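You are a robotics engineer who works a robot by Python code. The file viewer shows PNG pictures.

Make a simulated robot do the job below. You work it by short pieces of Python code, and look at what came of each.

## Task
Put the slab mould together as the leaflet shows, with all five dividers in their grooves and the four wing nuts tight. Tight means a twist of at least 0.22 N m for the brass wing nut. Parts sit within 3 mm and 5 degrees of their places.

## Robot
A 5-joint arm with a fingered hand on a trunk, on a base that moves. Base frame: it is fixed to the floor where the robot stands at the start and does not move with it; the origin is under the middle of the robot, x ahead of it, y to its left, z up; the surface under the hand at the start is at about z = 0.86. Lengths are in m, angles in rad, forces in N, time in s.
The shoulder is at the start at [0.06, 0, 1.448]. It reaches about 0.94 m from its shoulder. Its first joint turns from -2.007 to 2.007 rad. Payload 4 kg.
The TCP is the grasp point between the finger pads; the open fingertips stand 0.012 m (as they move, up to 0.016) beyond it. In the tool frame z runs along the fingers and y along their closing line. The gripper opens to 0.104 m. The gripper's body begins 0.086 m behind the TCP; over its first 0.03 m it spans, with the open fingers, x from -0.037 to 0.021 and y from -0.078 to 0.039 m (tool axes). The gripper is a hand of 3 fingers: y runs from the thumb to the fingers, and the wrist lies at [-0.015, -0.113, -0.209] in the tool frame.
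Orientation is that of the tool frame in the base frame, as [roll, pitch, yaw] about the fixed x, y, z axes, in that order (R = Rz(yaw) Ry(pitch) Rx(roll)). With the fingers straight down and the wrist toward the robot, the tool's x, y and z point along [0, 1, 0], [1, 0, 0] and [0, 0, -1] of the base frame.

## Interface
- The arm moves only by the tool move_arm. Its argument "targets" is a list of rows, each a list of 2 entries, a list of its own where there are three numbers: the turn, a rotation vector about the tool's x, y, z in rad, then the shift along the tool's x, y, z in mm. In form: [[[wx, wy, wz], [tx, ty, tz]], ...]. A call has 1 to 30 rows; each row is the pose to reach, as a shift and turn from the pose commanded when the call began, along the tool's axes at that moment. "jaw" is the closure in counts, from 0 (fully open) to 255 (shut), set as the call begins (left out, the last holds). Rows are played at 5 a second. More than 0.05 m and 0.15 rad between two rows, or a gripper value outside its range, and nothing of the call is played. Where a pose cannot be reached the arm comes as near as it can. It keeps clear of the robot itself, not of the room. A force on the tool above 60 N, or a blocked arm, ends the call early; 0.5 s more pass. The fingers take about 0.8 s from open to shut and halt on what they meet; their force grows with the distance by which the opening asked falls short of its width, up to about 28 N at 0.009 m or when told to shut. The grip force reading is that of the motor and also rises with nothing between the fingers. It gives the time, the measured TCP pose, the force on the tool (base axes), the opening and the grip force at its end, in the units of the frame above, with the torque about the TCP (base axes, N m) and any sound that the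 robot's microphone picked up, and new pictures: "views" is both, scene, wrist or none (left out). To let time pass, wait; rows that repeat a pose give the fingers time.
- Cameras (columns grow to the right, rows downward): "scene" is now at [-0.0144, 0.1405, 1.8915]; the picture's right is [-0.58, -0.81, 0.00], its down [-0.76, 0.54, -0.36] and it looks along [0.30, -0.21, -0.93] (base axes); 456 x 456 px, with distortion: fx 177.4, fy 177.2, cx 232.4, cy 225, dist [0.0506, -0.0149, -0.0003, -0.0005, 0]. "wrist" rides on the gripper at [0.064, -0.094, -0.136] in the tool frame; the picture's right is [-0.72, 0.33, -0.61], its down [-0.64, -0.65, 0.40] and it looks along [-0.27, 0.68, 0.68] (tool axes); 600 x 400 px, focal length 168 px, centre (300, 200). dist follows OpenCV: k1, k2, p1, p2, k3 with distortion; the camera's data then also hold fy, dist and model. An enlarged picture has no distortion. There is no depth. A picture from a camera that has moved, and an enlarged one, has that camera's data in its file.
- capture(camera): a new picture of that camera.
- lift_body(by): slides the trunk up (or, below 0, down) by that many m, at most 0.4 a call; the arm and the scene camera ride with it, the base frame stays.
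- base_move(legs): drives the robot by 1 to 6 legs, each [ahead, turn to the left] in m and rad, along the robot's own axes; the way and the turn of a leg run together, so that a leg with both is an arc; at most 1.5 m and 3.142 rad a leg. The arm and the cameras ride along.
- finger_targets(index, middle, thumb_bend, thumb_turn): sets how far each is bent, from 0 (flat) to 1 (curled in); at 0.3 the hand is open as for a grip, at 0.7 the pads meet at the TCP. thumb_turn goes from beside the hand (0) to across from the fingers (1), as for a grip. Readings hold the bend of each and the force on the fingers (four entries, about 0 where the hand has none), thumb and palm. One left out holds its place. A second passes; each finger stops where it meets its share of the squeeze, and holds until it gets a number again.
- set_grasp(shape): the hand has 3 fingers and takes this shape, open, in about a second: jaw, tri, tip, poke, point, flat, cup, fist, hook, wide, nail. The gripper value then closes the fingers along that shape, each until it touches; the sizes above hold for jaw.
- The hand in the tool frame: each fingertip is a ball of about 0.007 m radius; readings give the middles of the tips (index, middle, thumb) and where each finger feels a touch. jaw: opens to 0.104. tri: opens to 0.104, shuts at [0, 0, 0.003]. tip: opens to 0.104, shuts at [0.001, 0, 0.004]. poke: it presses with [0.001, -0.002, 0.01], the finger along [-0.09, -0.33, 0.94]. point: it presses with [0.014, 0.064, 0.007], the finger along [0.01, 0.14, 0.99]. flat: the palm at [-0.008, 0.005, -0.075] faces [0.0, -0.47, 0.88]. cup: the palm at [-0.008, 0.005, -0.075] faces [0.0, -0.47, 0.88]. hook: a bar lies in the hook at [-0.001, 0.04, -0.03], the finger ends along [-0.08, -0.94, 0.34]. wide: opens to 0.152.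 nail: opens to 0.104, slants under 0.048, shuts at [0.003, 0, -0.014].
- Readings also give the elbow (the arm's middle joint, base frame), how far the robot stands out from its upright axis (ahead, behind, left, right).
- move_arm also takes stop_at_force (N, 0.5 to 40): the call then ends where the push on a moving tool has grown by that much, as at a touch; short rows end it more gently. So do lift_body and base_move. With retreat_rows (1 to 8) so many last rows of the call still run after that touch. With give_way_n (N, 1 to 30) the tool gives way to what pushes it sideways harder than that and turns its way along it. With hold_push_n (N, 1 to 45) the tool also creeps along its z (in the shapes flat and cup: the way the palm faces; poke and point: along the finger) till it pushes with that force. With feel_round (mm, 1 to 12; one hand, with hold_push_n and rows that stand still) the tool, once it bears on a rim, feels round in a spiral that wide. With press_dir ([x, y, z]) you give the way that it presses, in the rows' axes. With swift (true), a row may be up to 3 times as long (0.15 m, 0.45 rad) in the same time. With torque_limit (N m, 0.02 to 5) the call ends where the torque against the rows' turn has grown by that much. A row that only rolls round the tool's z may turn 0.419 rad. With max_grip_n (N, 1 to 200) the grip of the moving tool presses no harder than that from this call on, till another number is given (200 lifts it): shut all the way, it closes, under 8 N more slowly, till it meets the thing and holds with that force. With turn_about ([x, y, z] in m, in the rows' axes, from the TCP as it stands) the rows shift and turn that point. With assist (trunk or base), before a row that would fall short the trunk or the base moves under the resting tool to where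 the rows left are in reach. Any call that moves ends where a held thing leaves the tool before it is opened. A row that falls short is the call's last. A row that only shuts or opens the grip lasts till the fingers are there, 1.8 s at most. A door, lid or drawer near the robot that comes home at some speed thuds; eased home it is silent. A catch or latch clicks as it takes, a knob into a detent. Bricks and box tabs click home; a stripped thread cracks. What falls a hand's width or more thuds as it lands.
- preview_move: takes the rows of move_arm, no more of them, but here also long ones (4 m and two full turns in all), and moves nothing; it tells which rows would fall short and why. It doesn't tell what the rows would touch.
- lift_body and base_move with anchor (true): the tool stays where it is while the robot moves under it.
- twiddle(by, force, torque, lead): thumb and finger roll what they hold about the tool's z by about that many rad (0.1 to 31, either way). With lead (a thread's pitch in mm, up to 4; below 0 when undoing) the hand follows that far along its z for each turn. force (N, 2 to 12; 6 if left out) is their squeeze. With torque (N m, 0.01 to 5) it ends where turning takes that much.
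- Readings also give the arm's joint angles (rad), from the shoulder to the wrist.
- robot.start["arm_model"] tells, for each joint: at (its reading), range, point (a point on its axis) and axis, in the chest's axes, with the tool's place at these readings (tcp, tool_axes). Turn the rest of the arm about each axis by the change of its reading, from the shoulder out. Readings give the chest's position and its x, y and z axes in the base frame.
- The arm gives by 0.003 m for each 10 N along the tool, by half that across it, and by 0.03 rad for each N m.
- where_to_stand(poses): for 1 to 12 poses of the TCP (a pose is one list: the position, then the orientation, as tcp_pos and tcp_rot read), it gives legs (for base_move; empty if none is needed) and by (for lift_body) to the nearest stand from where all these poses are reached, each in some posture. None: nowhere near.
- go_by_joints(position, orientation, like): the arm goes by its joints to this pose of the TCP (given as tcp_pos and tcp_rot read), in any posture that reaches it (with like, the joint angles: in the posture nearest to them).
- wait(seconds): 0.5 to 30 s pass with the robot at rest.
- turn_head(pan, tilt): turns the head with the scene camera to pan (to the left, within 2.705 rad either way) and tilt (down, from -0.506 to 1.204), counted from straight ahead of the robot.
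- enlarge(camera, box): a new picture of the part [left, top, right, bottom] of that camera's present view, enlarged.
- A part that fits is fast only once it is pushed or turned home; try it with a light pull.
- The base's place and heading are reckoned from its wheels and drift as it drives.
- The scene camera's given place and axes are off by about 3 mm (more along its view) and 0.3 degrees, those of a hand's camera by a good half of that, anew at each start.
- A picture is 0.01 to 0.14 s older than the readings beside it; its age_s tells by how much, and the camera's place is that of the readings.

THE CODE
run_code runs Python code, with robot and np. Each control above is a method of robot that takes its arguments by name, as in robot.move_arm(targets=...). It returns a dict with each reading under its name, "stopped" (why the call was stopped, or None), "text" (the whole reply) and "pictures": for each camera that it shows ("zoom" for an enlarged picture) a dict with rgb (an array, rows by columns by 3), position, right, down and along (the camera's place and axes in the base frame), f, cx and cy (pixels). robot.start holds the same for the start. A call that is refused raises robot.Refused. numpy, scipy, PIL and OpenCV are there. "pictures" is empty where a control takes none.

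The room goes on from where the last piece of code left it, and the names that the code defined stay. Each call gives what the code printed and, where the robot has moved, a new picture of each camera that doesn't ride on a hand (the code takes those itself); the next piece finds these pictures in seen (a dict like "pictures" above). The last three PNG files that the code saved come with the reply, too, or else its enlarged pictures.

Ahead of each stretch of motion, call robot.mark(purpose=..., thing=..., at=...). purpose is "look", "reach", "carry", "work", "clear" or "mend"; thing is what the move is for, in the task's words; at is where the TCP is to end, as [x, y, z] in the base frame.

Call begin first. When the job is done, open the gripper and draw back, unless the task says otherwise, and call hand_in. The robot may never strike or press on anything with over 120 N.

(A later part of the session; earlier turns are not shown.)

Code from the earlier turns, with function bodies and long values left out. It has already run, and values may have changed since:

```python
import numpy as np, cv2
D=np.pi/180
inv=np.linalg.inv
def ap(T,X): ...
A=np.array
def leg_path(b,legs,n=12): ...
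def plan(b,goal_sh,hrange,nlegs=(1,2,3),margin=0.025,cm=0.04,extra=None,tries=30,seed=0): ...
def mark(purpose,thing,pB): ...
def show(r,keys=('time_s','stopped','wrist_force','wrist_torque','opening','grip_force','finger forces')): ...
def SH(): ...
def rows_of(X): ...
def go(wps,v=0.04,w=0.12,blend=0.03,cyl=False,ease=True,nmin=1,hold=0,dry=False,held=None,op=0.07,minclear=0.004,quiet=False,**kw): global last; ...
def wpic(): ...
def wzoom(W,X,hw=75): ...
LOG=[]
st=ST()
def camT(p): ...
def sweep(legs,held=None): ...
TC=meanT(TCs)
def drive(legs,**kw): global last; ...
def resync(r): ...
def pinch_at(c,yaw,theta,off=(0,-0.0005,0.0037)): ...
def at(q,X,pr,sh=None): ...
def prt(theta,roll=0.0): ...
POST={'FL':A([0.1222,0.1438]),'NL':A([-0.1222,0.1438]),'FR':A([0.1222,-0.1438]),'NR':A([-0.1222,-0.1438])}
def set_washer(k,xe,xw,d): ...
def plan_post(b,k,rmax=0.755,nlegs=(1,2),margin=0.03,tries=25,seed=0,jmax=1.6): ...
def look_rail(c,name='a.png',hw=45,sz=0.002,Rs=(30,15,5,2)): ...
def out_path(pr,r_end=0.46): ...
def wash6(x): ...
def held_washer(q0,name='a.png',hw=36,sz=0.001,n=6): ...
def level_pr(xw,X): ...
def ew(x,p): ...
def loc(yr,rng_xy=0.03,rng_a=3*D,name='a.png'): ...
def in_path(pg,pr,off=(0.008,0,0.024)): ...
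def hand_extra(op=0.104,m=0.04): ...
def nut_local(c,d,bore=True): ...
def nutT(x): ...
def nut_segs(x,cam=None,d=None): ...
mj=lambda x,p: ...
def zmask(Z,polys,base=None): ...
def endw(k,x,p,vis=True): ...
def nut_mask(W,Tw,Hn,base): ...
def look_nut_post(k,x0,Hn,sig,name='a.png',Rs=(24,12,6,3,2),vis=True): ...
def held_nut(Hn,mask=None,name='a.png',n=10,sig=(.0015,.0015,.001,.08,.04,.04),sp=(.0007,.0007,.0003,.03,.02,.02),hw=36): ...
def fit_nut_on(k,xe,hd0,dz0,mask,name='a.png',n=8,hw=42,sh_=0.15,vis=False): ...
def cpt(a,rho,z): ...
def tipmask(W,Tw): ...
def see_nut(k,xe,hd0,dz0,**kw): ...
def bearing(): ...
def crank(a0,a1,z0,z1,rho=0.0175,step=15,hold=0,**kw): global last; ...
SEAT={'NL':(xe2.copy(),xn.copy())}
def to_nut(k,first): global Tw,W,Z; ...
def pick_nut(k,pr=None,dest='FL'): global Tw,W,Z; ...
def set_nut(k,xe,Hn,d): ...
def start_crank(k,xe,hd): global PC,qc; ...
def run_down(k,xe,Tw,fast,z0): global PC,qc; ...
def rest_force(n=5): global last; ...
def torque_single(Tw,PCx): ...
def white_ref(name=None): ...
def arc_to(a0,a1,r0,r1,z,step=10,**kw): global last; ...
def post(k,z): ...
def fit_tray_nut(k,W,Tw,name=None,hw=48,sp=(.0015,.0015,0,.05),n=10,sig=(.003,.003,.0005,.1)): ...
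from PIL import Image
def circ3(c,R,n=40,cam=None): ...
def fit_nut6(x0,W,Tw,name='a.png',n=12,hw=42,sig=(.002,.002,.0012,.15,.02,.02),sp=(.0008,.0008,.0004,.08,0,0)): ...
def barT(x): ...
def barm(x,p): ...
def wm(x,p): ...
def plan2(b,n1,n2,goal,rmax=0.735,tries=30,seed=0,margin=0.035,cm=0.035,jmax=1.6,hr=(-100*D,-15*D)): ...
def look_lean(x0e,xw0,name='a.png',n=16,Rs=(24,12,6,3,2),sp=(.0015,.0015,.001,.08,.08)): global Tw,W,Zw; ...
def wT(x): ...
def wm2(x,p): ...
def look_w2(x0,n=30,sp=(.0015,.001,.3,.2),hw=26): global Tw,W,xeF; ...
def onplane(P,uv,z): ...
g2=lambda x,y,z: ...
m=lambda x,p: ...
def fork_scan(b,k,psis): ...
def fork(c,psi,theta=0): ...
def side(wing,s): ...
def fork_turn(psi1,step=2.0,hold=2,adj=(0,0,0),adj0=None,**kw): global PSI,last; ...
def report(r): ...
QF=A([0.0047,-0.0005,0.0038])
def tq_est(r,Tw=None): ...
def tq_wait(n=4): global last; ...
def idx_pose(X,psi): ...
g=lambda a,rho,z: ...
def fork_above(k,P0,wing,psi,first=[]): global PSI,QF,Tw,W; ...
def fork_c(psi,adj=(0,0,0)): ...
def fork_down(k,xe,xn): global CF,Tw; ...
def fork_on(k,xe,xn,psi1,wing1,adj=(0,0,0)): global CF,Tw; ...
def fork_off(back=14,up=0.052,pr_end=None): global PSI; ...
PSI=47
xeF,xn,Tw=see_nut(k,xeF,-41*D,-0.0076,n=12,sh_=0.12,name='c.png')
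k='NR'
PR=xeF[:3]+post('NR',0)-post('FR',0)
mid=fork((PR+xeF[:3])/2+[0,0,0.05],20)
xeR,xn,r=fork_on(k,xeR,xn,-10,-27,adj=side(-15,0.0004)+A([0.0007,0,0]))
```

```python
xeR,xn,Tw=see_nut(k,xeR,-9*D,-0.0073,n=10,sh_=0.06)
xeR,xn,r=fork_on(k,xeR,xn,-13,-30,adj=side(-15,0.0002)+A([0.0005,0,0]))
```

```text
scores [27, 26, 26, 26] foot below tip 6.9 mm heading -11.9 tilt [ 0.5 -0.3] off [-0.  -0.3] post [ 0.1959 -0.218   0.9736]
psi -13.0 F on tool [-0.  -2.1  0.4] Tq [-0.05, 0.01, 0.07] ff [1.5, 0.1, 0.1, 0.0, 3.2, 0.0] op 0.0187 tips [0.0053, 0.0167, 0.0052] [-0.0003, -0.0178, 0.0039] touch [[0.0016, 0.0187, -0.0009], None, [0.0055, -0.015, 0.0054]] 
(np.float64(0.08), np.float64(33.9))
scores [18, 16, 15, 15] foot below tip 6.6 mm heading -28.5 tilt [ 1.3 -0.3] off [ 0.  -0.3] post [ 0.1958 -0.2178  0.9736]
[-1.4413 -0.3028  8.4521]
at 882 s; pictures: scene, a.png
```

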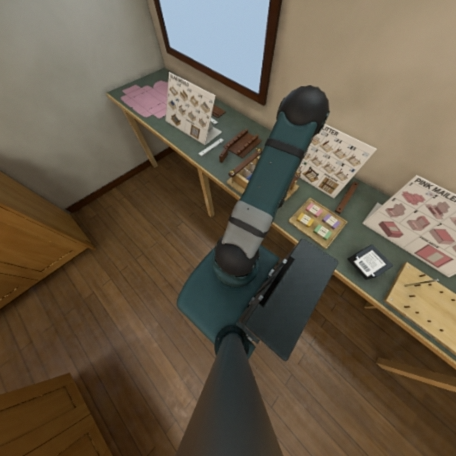

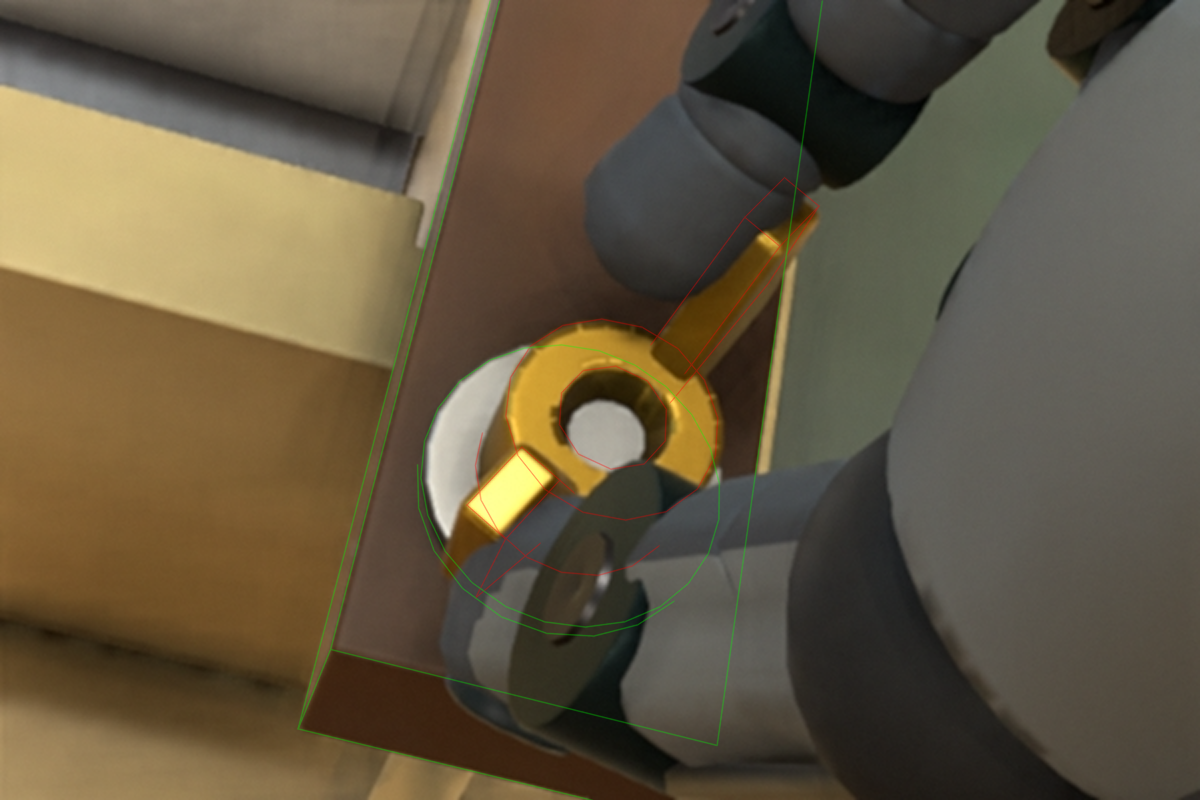

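```python
W=wpic(); Tw=camT(W)@inv(TC); Image.fromarray(W['rgb']).resize((1200,800),Image.BICUBIC).save('a.png')
Z1=wzoom(W,xeR[:3]+[0.21,0.016,-0.025],hw=30); Z2=wzoom(W,xeR[:3]+[0.04,0.016,-0.025],hw=36)
for z,n in ((Z1,'b.png'),(Z2,'c.png')):
    im=z['rgb'].astype(float)/255; Image.fromarray((np.clip(im*1.2,0,1)**0.75*255).astype(np.uint8)).resize((1200,800),Image.BICUBIC).save(n)
```

```text
at 882 s; pictures: a.png, b.png, c.png
```

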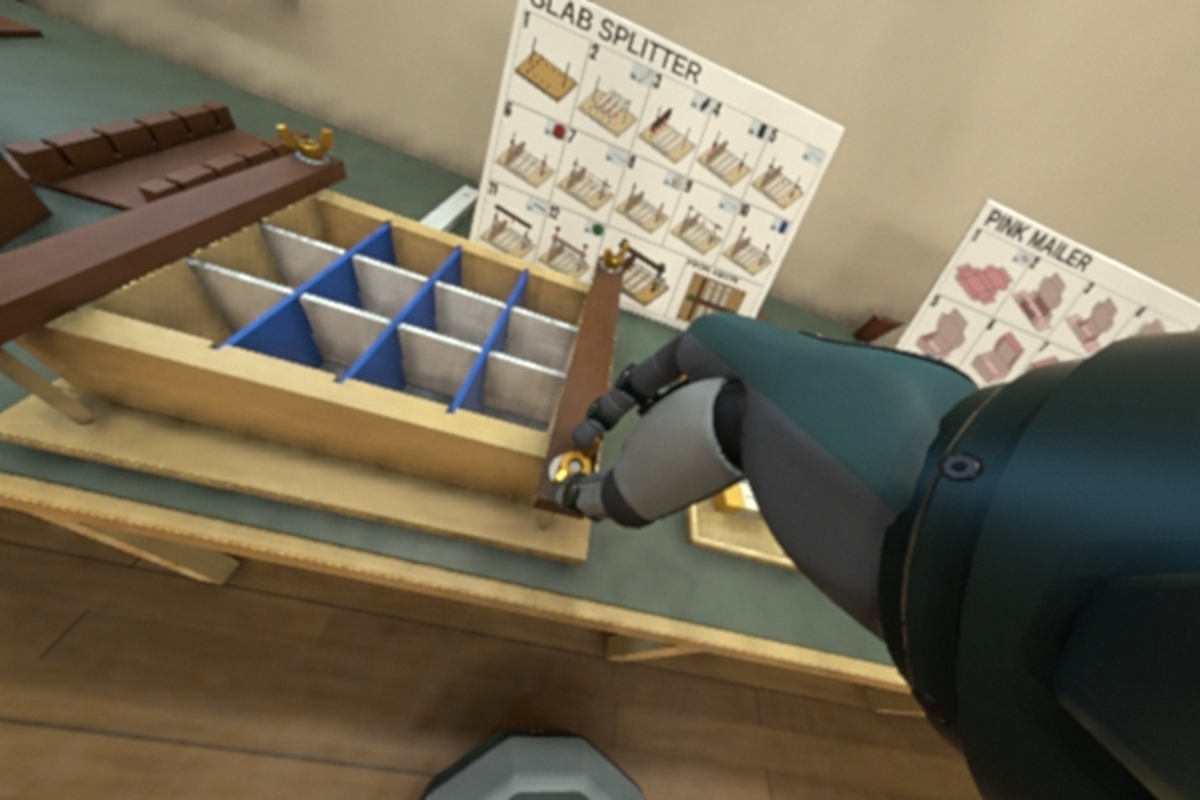

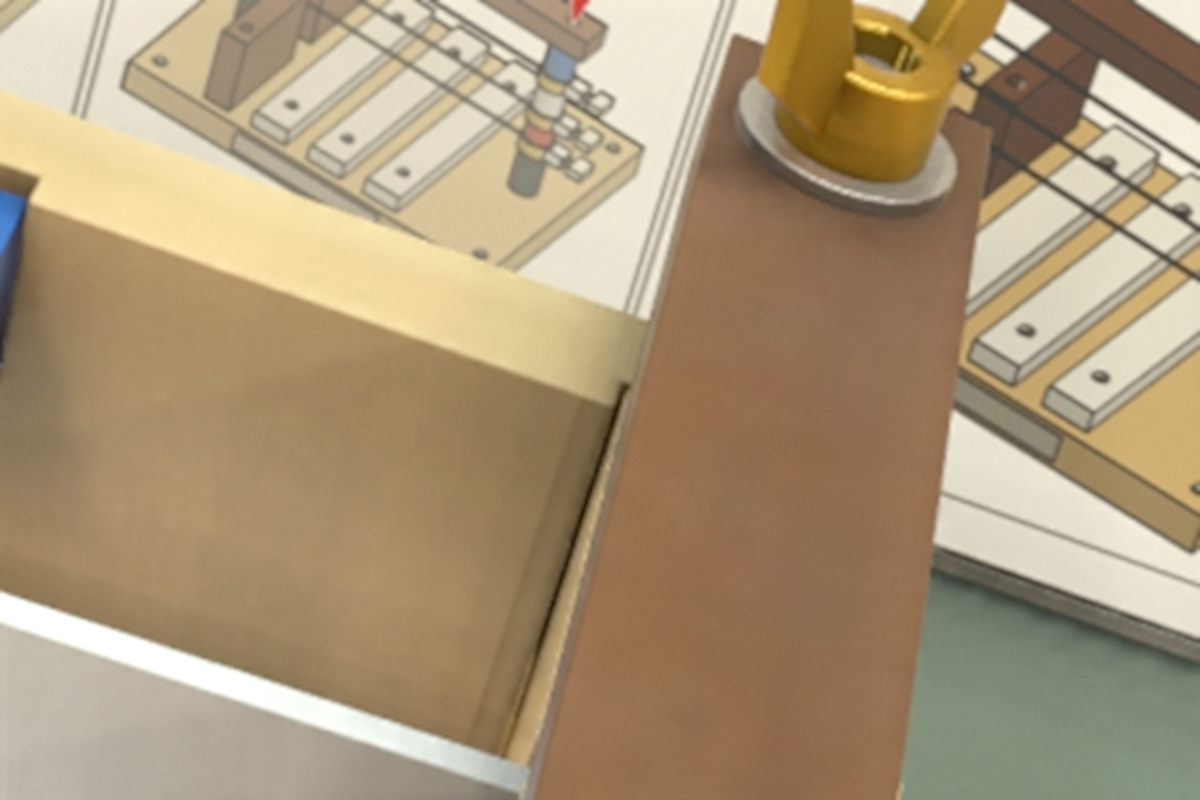

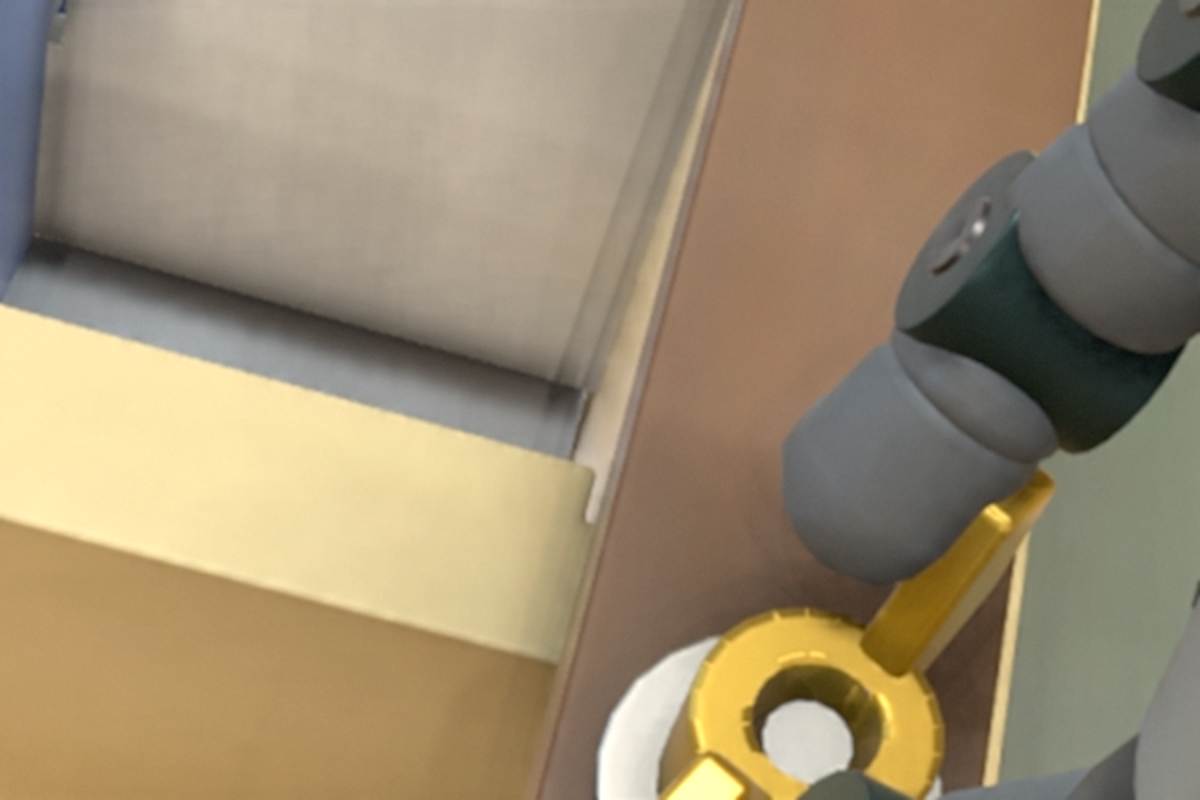

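```python
r=robot.finger_targets(index=0.632,thumb_bend=0.45,thumb_turn=1.0); last=r; LOG.append(r['text']); report(r)
qc=A(r['fingertips'][0])+[0.0017,-0.0005,0]
def crank2(a0,a1,r0,z0,z1,pr1,rho=0.017,step=12,nb=4,**kw):
    global last
    n=int(np.ceil(abs(a1-a0)/step)); pr0=st.pr.copy(); X=[]
    for i,(a,z) in enumerate(zip(np.linspace(a0,a1,n+1)[1:],np.linspace(z0,z1,n+1)[1:])):
        f=min(1,(i+1)/nb); X.append(np.r_[at(qc,cpt(a,r0+(rho-r0)*f,z),pr0+(A(pr1)-pr0)*f)])
    X=A(X+[X[-1]]*2); r=robot.move_arm(targets=rows_of(X),**kw); last=r; LOG.append(r['text'])
    if r['stopped']: resync(r)
    else: st.p=X[-1,:3].copy(); st.pr=X[-1,3:].copy()
    show(r); print(bearing()); return r
W=wpic(); Tw=camT(W)@inv(TC); xeR,xn,Tw=see_nut(k,xeR,-28*D,-0.0073,n=6,sh_=0.05,name=None)
st.p=Tw[:3,3].copy(); PC=xeR[:3]+[0,-0.0003,0]; a,rho,z=bearing(); print(a,rho,z)
mark('work','wing nut',st.p)
r=crank2(a,a-150,rho,z,0.007,prt(0),step=8,nb=7,stop_at_force=6)
xeR,xn,Tw=see_nut(k,xeR,(bearing()[0]-24)*D,-0.0075,n=16,sh_=0.25)
if last.get('touch'): print(torque_single(Tw,xeR[:3]))
```

```text
psi -13.0 F on tool [-0.1 -0.3  0.1] Tq [0.06, -0.01, 0.0] ff [0.1, 0.1, 0.0, 0.1, 0.1, 0.0] op 0.0455 tips [0.0065, 0.0164, 0.0036] [0.0004, -0.0433, 0.0029] touch None 
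scores [23, 22, 22, 22] foot below tip 7.6 mm heading -29.6 tilt [1.2 0.7] off [-0.2 -0.4] post [ 0.1957 -0.218   0.9738]
-1.8218337785247072 0.01574626836196099 0.010532220400024217
tcp [ 0.1956 -0.2297  0.9858] rpy [13.12 -1.2  -3.19] base [-0.2316 -0.4181] 95.06 chest z 1.3096 {'time_s': 884.8, 'stopped': "stopped in row 5: the force on the tool changed by as much as was asked; the commanded pose now lies on the row's line, as far along as the tool got", 'wrist_force': [1.2, 0.5, -0.7], 'wrist_torque': [-0.01, -0.04, -0.03], 'opening': 0.0434, 'grip_force': 0.6, 'finger forces': [1.0, 0.0, 0.0, 0.0, 0.1, 0.0]}
   touch : [[0.0017, 0.0117, 0.0018], None, None]
   joints allow a turn about the tool's z of : [0.0, 0.0]
   stopped in row 5 : the force on the tool changed by as much as was asked; the commanded pose now lies on the row's line, as far along as the tool got
(np.float64(-12.189481771232044), np.float64(0.01665794104152859), np.float64(0.010676220438633255))
scores [24, 23, 22, 22] foot below tip 7.6 mm heading -43.2 tilt [1.3 0.8] off [-0.1 -0.4] post [ 0.1953 -0.2186  0.9735]
(array([ 0.0113, -0.0102,  0.0109]), array([-0.5783, -1.1643,  0.7   ]), np.float64(0.019047874831317167))
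at 885 s; pictures: scene, a.png
```

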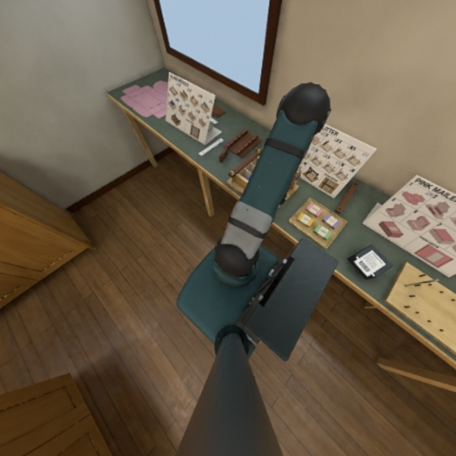

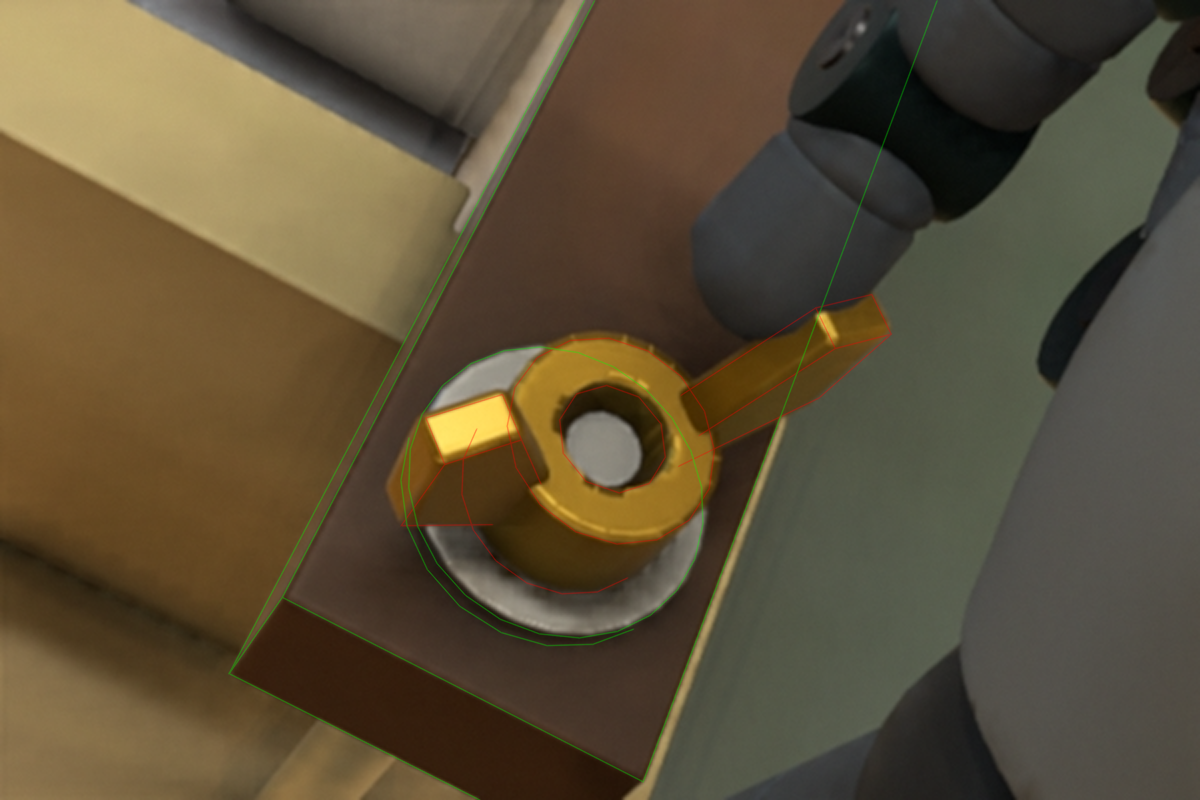

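```python
st.p=Tw[:3,3].copy(); PC=xeR[:3]+[0,-0.0003,0]; a,rho,z=bearing(); print(a,rho,z)
r=crank2(a,a-48,rho,z,0.0075,prt(0),step=3,nb=12,stop_at_force=7)
xeR,xn,Tw=see_nut(k,xeR,(bearing()[0]-26)*D,-0.0075,n=16,sh_=0.2)
if last.get('touch'): print(torque_single(Tw,xeR[:3]))
```

```text
-15.835557057793022 0.01749988546794119 0.010462232820102058
tcp [ 0.1955 -0.2332  0.9856] rpy [10.09 -1.56  0.54] base [-0.2315 -0.4185] 95.06 chest z 1.3096 {'time_s': 886.2, 'stopped': "stopped in row 4: the force on the tool changed by as much as was asked; the commanded pose now lies on the row's line, as far along as the tool got", 'wrist_force': [0.6, 0.3, 0.4], 'wrist_torque': [0.03, 0.04, 0.03], 'opening': 0.0412, 'grip_force': 0.0, 'finger forces': [0.0, 0.0, 0.1, 0.0, 0.1, 0.0]}
   joints allow a turn about the tool's z of : [0.0, 0.0]
   stopped in row 4 : the force on the tool changed by as much as was asked; the commanded pose now lies on the row's line, as far along as the tool got
(np.float64(-18.716381717968694), np.float64(0.016947606092907783), np.float64(0.010393604230140907))
scores [25, 23, 23, 21] foot below tip 7.2 mm heading -41.9 tilt [0.9 0.6] off [-0.1 -0.2] post [ 0.1944 -0.217   0.9743]
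at 886 s; pictures: scene, a.png
```

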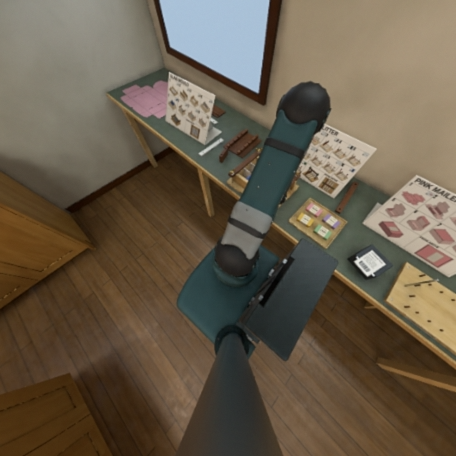

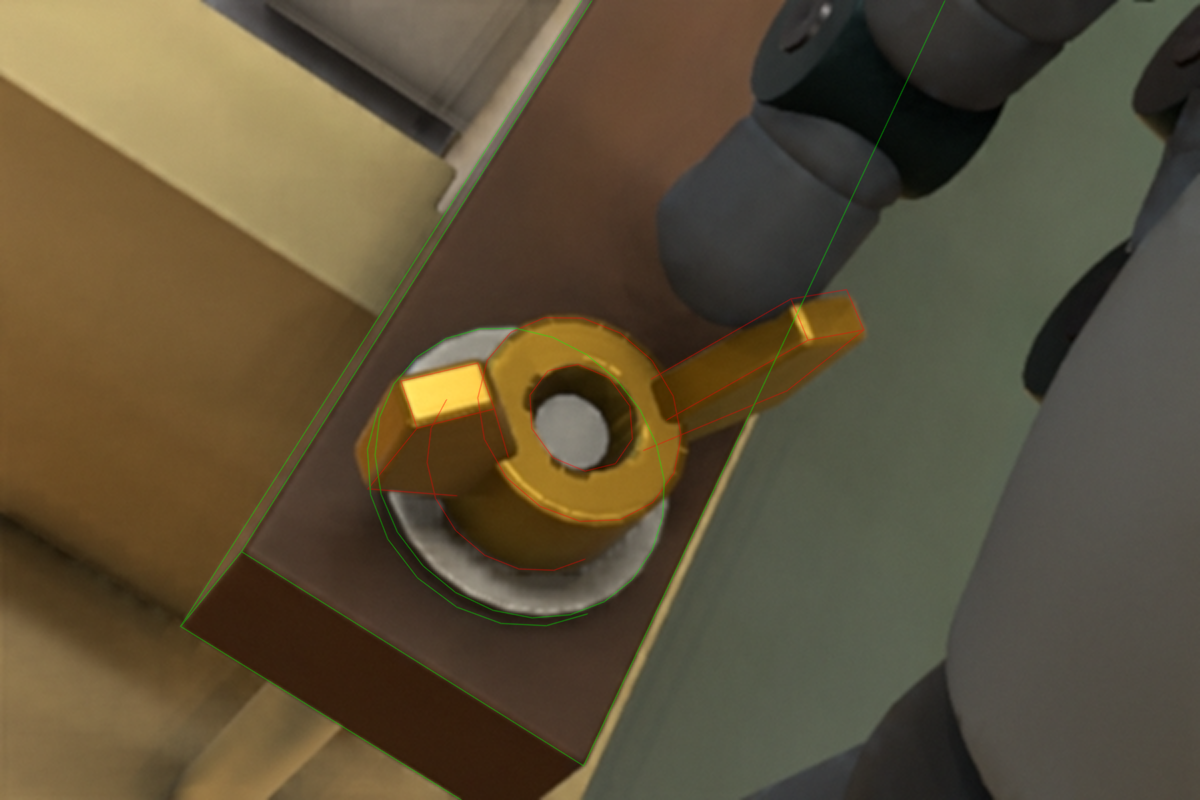

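```python
SEAT['NR'].update(heading=-42.5,tq=0.11)
st.p=Tw[:3,3].copy(); PC=xeR[:3].copy(); a,rho,z=bearing()
pA=at(qc,cpt(a+12,0.018,0.018),st.pr)[0]
mark('clear','wing nut',pA+[0,0,0.05])
r=go([(pA,None),(pA+[0,0,0.018],None),(pA+[-0.005,0,0.05],prt(0))],v=0.02,w=0.14,blend=0.006,op=0.05)
PW={kk:xeR[:3]+post(kk,0)-post('NR',0) for kk in POST}
for n_ in ((1,),(2,)):
    lg=plan(st.base,[-0.175,0.165],(35*D,60*D),nlegs=n_,margin=0.04,cm=0.04,tries=14)
    if lg is not None: sweep(lg); P=leg_path(st.base,lg,2); print(np.c_[P[:,:2],P[:,2]/D].round(3))
for k_,ps in dict(NL=(20,0),FL=(-10,-32),FR=(-5,-65),NR=(-14,-60)).items():
    for o in fork_scan(P[-1],k_,ps): print(k_,o)
```

```text
rows 5 Lmax 0.343 qmin [ 1.4   0.52  2.33 -0.59  0.  ] qmax [ 1.42  0.71  2.35 -0.37  0.28] {}
tcp [ 0.1928 -0.2286  1.0419] rpy [-0.17  0.32 15.08] base [-0.2317 -0.4185] 95.07 chest z 1.3096 {'time_s': 887.7, 'stopped': None, 'wrist_force': [-1.0, 0.4, 1.2], 'wrist_torque': [-0.02, -0.02, 0.05], 'opening': 0.0427, 'grip_force': 0.0, 'finger forces': [0.0, 0.0, 0.0, 0.0, 0.0, 0.0]}
   joints allow a turn about the tool's z of : [0.0, 0.0]
  meas-cmd mm [ 1.3 -0.1 -2.1] deg [-0.25  0.26  0.03] q [ 1.4    0.529  2.337 -0.365 -0.003]
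legs [[0.343, -0.053], [0.198, -0.559]] end [-0.205  0.113] hd 60.0 clear 0.141 col 0.232 cost 4.5
sweep {'mould leaflet': 0.388, 'splitter leaflet': 0.3, 'mailer leaflet': 0.515, 'wall': 0.458, 'frame': 0.547} hand ends [0.25  0.026 1.044]
[[-0.231 -0.419 95.074]
 [-0.244 -0.248 93.56 ]
 [-0.252 -0.077 92.046]
 [-0.242  0.021 76.023]
 [-0.205  0.113 60.   ]]
NL (20, -29, np.float64(0.272), [1.28, 0.75, 2.56, -0.97, -0.75], [], 0.0)
NL (0, -12, np.float64(0.288), [1.32, 0.68, 2.51, -0.72, -0.35], [], 0.0)
FL (-10, 0, np.float64(0.518), [1.23, 0.93, 1.68, -0.12, -0.01], [], 0.0)
FL (-32, 16, np.float64(0.502), [1.25, 0.93, 1.75, -0.24, 0.45], [], 0.0)
FR (-5, -22, np.float64(0.608), [1.59, 1.14, 1.24, 0.02, -0.59], [[0.0, -1.571], [0.075, 0.0], [0.0, 1.571]], 0.0)
FR (-65, 26, np.float64(0.588), [1.66, 1.13, 1.35, -0.11, 0.68], [[0.0, -1.571], [0.075, 0.0], [0.0, 1.571]], 0.0)
NR (-14, -27, np.float64(0.418), [1.83, 0.82, 2.07, -0.53, -0.7], [], 0.0)
NR (-60, 8, np.float64(0.431), [1.9, 0.81, 2.03, -0.36, 0.24], [], 0.0)
at 888 s; pictures: scene
```

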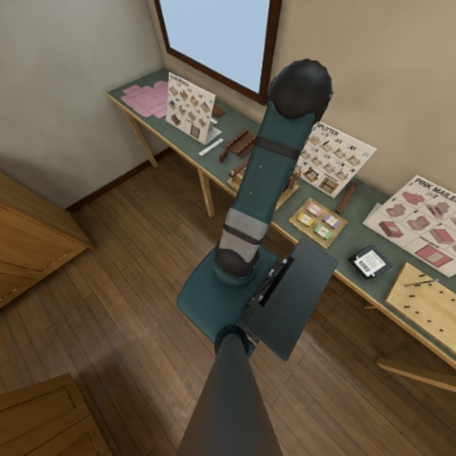

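```python
lg=plan(st.base,[-0.175,0.165],(40*D,54*D),nlegs=(2,),margin=0.04,cm=0.04,tries=10); sweep(lg)
mark('reach','wing nut',PW['FR']+[0,0,0.012])
r=drive(lg)
S=loc((-0.6,0.5),name=None); sh=SH()
for kk in POST:
    dv=post(kk,0)[:2]-sh[:2]; print(kk,round(np.linalg.norm(dv),3),round(np.arctan2(dv[1],dv[0])/D,1))
r=robot.finger_targets(index=0.632,thumb_bend=0.638,thumb_turn=1.0); last=r; LOG.append(r['text']); print(r['fingertips'])
k='FR'
xeF,xn=fork_above(k,post(k,0.0948)+[0.003,-0.001,0],-34,-3)
```

```text
legs [[0.367, -0.023], [0.18, -0.694]] end [-0.21   0.116] hd 54.0 clear 0.141 col 0.232 cost 4.7
sweep {'mould leaflet': 0.359, 'splitter leaflet': 0.312, 'mailer leaflet': 0.515, 'wall': 0.477, 'frame': 0.554} hand ends [ 0.233 -0.018  1.044]
  odometry minus plan mm [ 3.1 -5.8] deg -0.54
tcp [ 0.2344 -0.0203  1.0423] rpy [ -0.06   0.38 -26.09] base [-0.2103  0.1165] 54.00 chest z 1.3093 {'time_s': 892.2, 'stopped': None, 'wrist_force': [0.6, -0.1, -0.7], 'opening': 0.0427, 'grip_force': 0.1}
fit [ 0.0016  0.0049 -0.0062] sd [0.0002 0.0002 0.0003] n 365 inl 305 med 0.39
  seen offset mm [1.6 4.9] deg -0.36
[-0.2119  0.1115] 54.36 [-0.1769  0.1603  1.3093] clear [0.183]
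FL 0.619 -8.2
NL 0.38 -14.1
FR 0.723 -31.4
NR 0.533 -45.5
[[0.0052, 0.0166, 0.0039], [-0.0093, -0.0042, -0.0469], [-0.0001, -0.0162, 0.0032]]
QF [ 0.0042 -0.0005  0.0039]
rows 11 Lmax 0.603 qmin [ 1.4   0.54  1.27 -0.36 -0.62] qmax [ 1.49  1.08  2.31  0.04 -0.03] {}
tcp [ 0.4449 -0.222   1.013 ] rpy [-23.32   0.5   -3.03] base [-0.2118  0.111 ] 54.30 chest z 1.3102 {'time_s': 896.1, 'stopped': None, 'wrist_force': [-0.6, 0.4, 0.0], 'wrist_torque': [0.01, -0.02, -0.03], 'opening': 0.0188, 'grip_force': 0.0, 'finger forces': [0.0, 0.0, 0.1, 0.1, 0.1, 0.1]}
   joints allow a turn about the tool's z of : [0.0, 0.0]
  meas-cmd mm [ 1.1 -2.5 -2. ] deg [ 0.12  0.5  -0.03] q [ 1.487  1.094  1.251  0.058 -0.627]
scores [30, 30, 29, 28, 27, 27, 26, 19, 18, 17, 16, 16, 16, 15, 15, 15, 14, 14, 13, 13, 13, 13, 12, 12, 12, 12, 12, 11, 11, 10]
fit [ 0.4399 -0.2145  0.9663 -0.6091 -0.0019 -0.0033] sd [0.0005 0.0006 0.0007 0.0037 0.0042 0.0043] n 56 inl 42 med 0.42
scores [26, 26, 26, 26] foot below tip 7.4 mm heading -34.6 tilt [-0.6 -0.6] off [0.3 0.4] post [ 0.4405 -0.2162  0.9722]
[ 2.1716 -2.6868 35.5787]
at 896 s; pictures: scene, b.png, a.png
```

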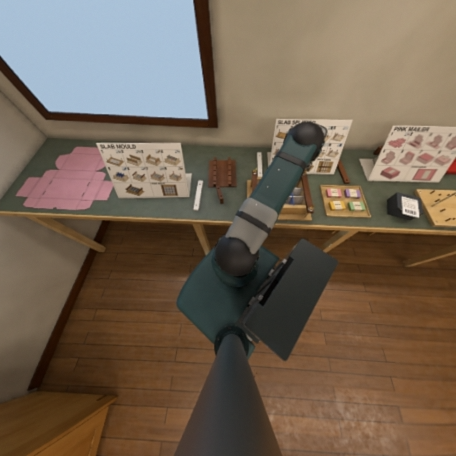

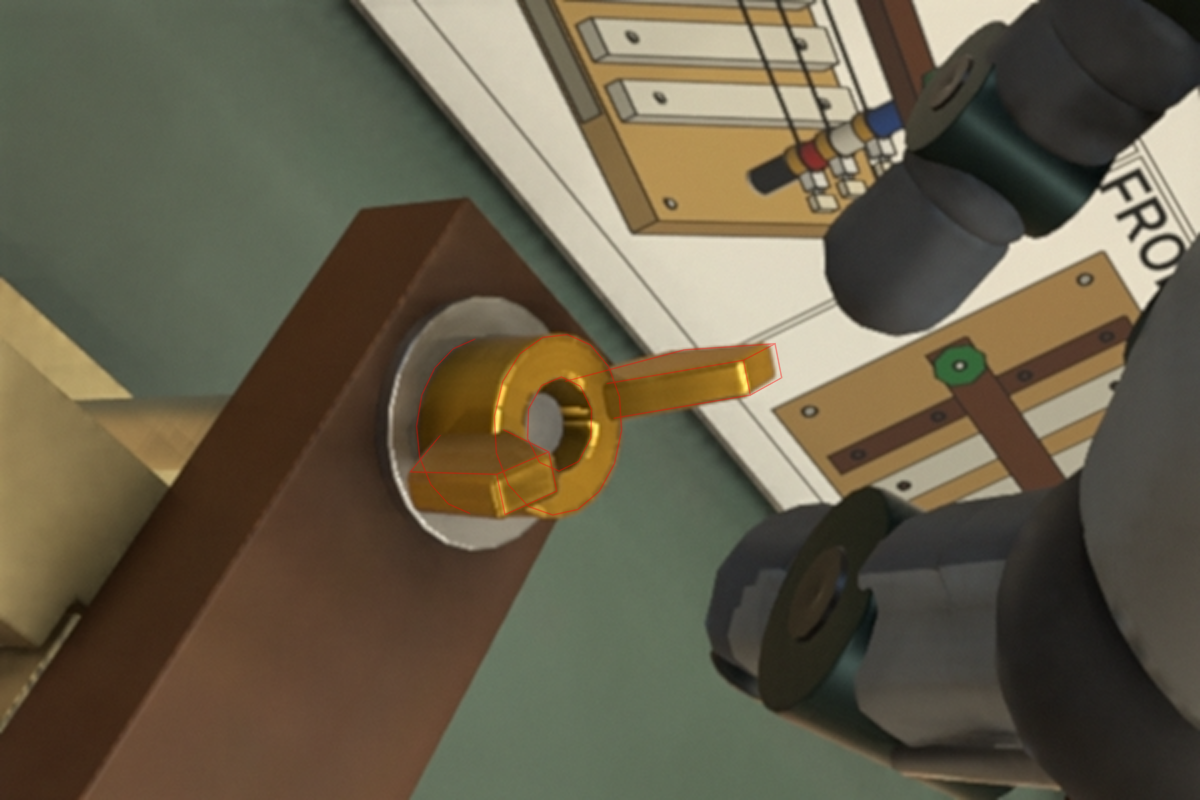

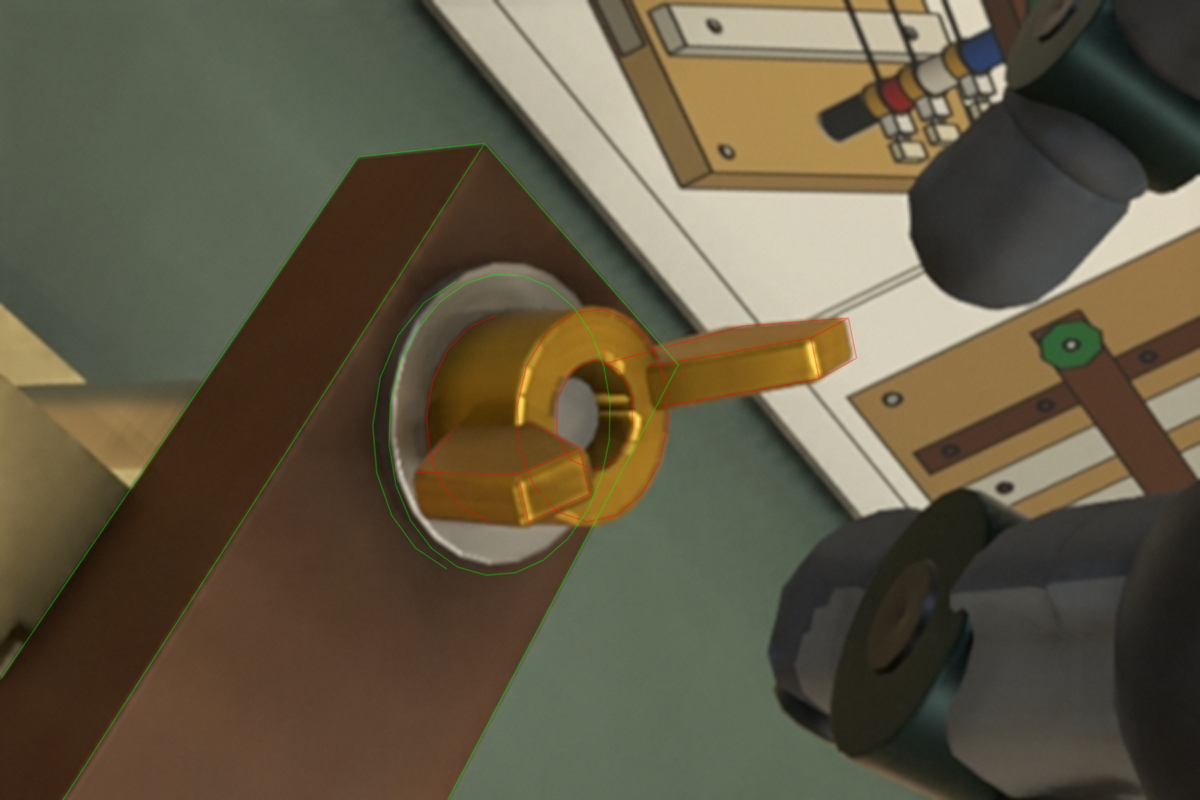

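```python
xeF,xn,r=fork_down(k,xeF,xn)
if not r['stopped']: xeF,xn,r=fork_on(k,xeF,xn,-37,-52,adj=side(-45,-0.0001))
```

```text
None
psi -3.0 F on tool [-0.5  0.1  0.9] Tq [0.0, 0.0, 0.0] ff [0.0, 0.1, 0.0, 0.1, 0.0, 0.0] op 0.0188 tips [0.0058, 0.0162, 0.0044] [-0.0001, -0.0162, 0.0032] touch None 
scores [27, 27, 27, 27] foot below tip 7.3 mm heading -34.4 tilt [-0.9 -0.6] off [0.4 0.4] post [ 0.4427 -0.2154  0.9714]
[ 0.7774 -0.1121  9.9636]
psi -37.0 F on tool [-0.9 -1.3  0.4] Tq [-0.07, -0.01, 0.15] ff [3.4, 0.0, 0.0, 0.0, 5.2, 0.1] op 0.0222 tips [0.0061, 0.02, 0.0039] [0.0021, -0.0167, 0.0026] touch [[0.0012, 0.018, 0.0047], None, [0.0069, -0.0156, 0.003]] 
(np.float64(0.147), np.float64(34.1))
scores [20, 17, 17, 16] foot below tip 7.5 mm heading -56.2 tilt [-1.5 -1. ] off [0.1 0.1] post [ 0.4428 -0.2185  0.972 ]
[-2.3313  0.3226  6.7408]
at 902 s; pictures: scene, b.png, a.png
```

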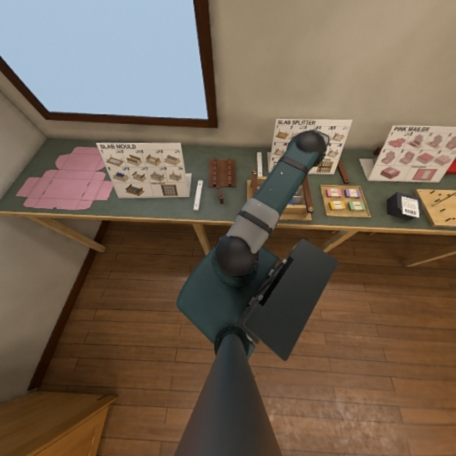

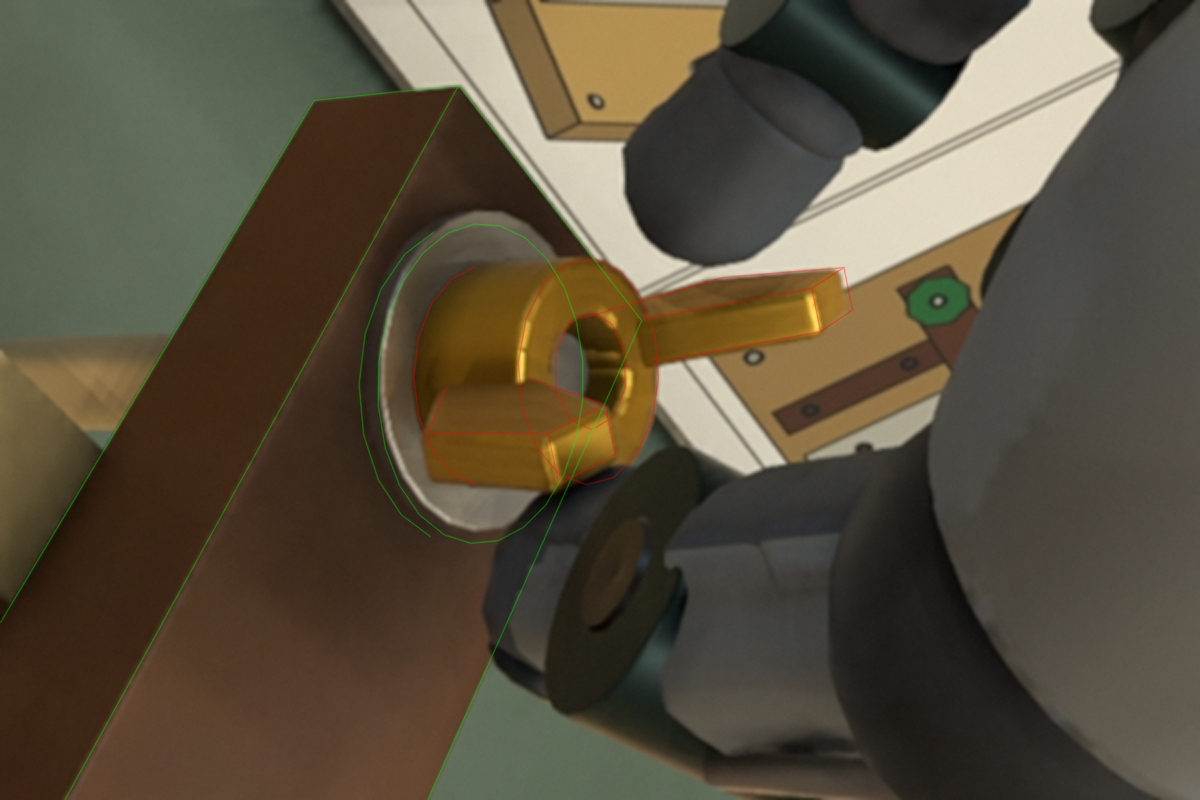

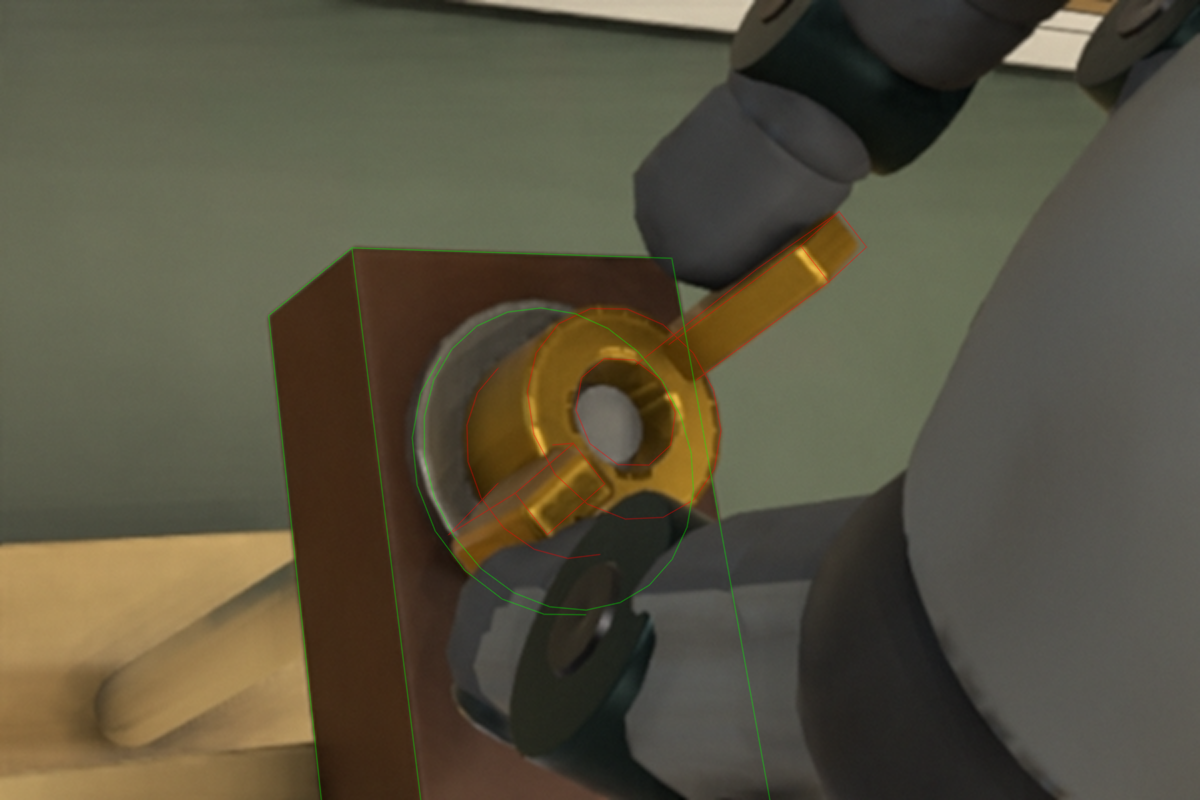

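```python
xeF,xn,r=fork_on(k,xeF,xn,-61,-76,adj=A([-0.0012,0,-0.0005]))
tq_wait(3)
```

```text
psi -61.0 F on tool [-1.8 -4.2 -0. ] Tq [-0.08, 0.05, 0.2] ff [5.2, 0.1, 0.0, 0.0, 7.5, 0.0] op 0.019 tips [0.008, 0.0155, 0.0049] [0.0009, -0.0171, 0.0018] touch [[0.0049, 0.0189, -0.0032], None, [0.0055, -0.0159, 0.0042]] 
(np.float64(0.221), np.float64(34.8))
scores [16, 16, 16, 15] foot below tip 8.2 mm heading -73.9 tilt [ 0.3 -0.3] off [0.  0.1] post [ 0.4433 -0.2196  0.9735]
[-2.3305  0.9826  6.8192]
wrist tz [0.21, 0.26, 0.21] mean 0.227 fingers [np.float64(0.243), np.float64(0.243), np.float64(0.241)]
at 907 s; pictures: scene, a.png
```

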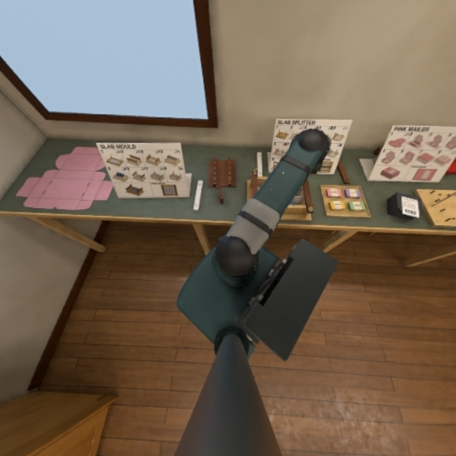

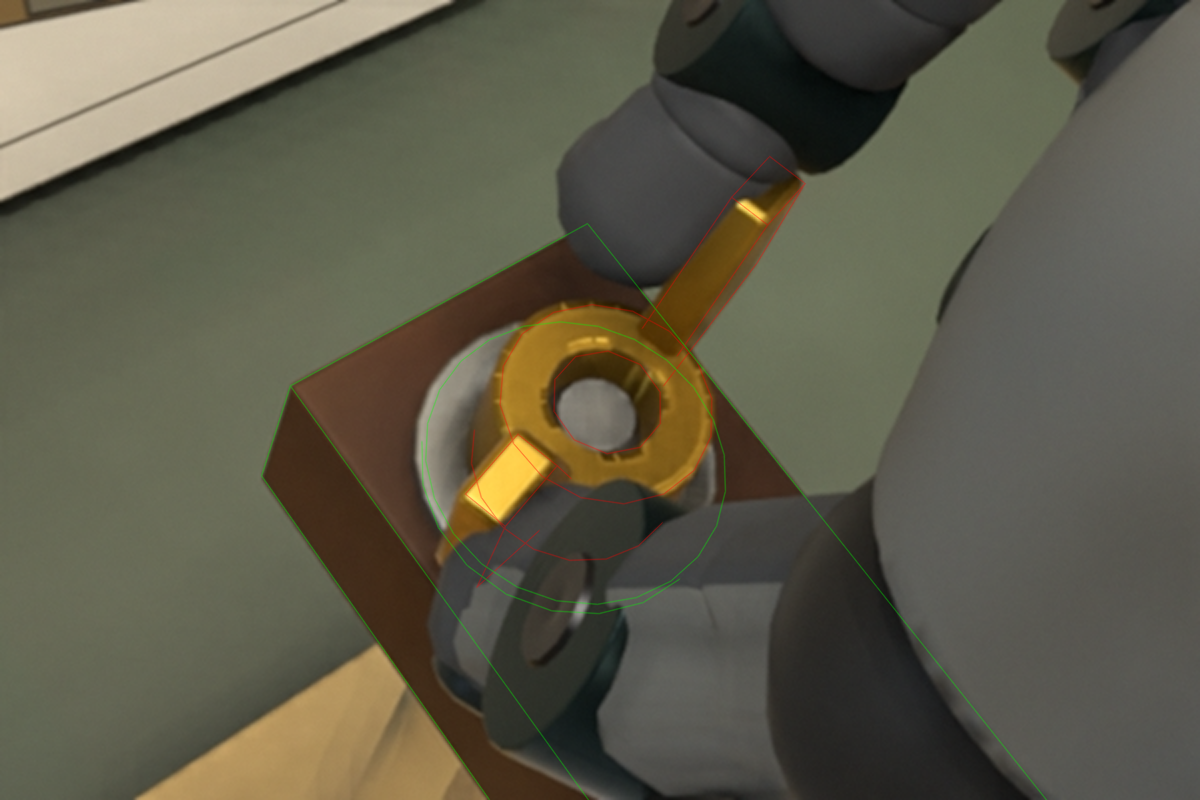

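```python
st.p=Tw[:3,3].copy(); CF=xeF[:3]+[0,0,0.0085]; a0=ap(Tw,QF)-fork_c(PSI)
print([round(pinch_at(CF,p_*D,0,off=QF)[2]/D,1) for p_ in (-61,-67,-72)])
r=fork_turn(-72,stop_at_force=5,adj0=a0,adj=a0+[-0.0003,-0.0008,0]); print(tq_est(r))
tq_wait(3)
xeF,xn,Tw=see_nut(k,xeF,-83*D,-0.0078,n=12,sh_=0.06); print((ap(Tw,QF)-xeF[:3])*1000)
```

```text
[22.1, 28.5, 34.9]
psi -72.0 F on tool [ 0.3 -0.9  0.7] Tq [-0.13, 0.15, 0.34] ff [9.2, 0.1, 0.1, 0.1, 10.2, 0.0] op 0.0206 tips [0.0077, 0.017, 0.0042] [0.0018, -0.0176, 0.0033] touch [[0.0057, 0.0186, -0.0016], None, [0.0051, -0.0172, 0.0062]] 
(np.float64(0.347), np.float64(35.8))
wrist tz [0.31, 0.34, 0.36] mean 0.337 fingers [np.float64(0.346), np.float64(0.363), np.float64(0.356)]
scores [18, 18, 18, 18] foot below tip 7.6 mm heading -87.3 tilt [-0.  -1.2] off [0. 0.] post [ 0.4434 -0.2191  0.9727]
[-2.096   0.6074  6.7118]
at 911 s; pictures: scene, a.png
```

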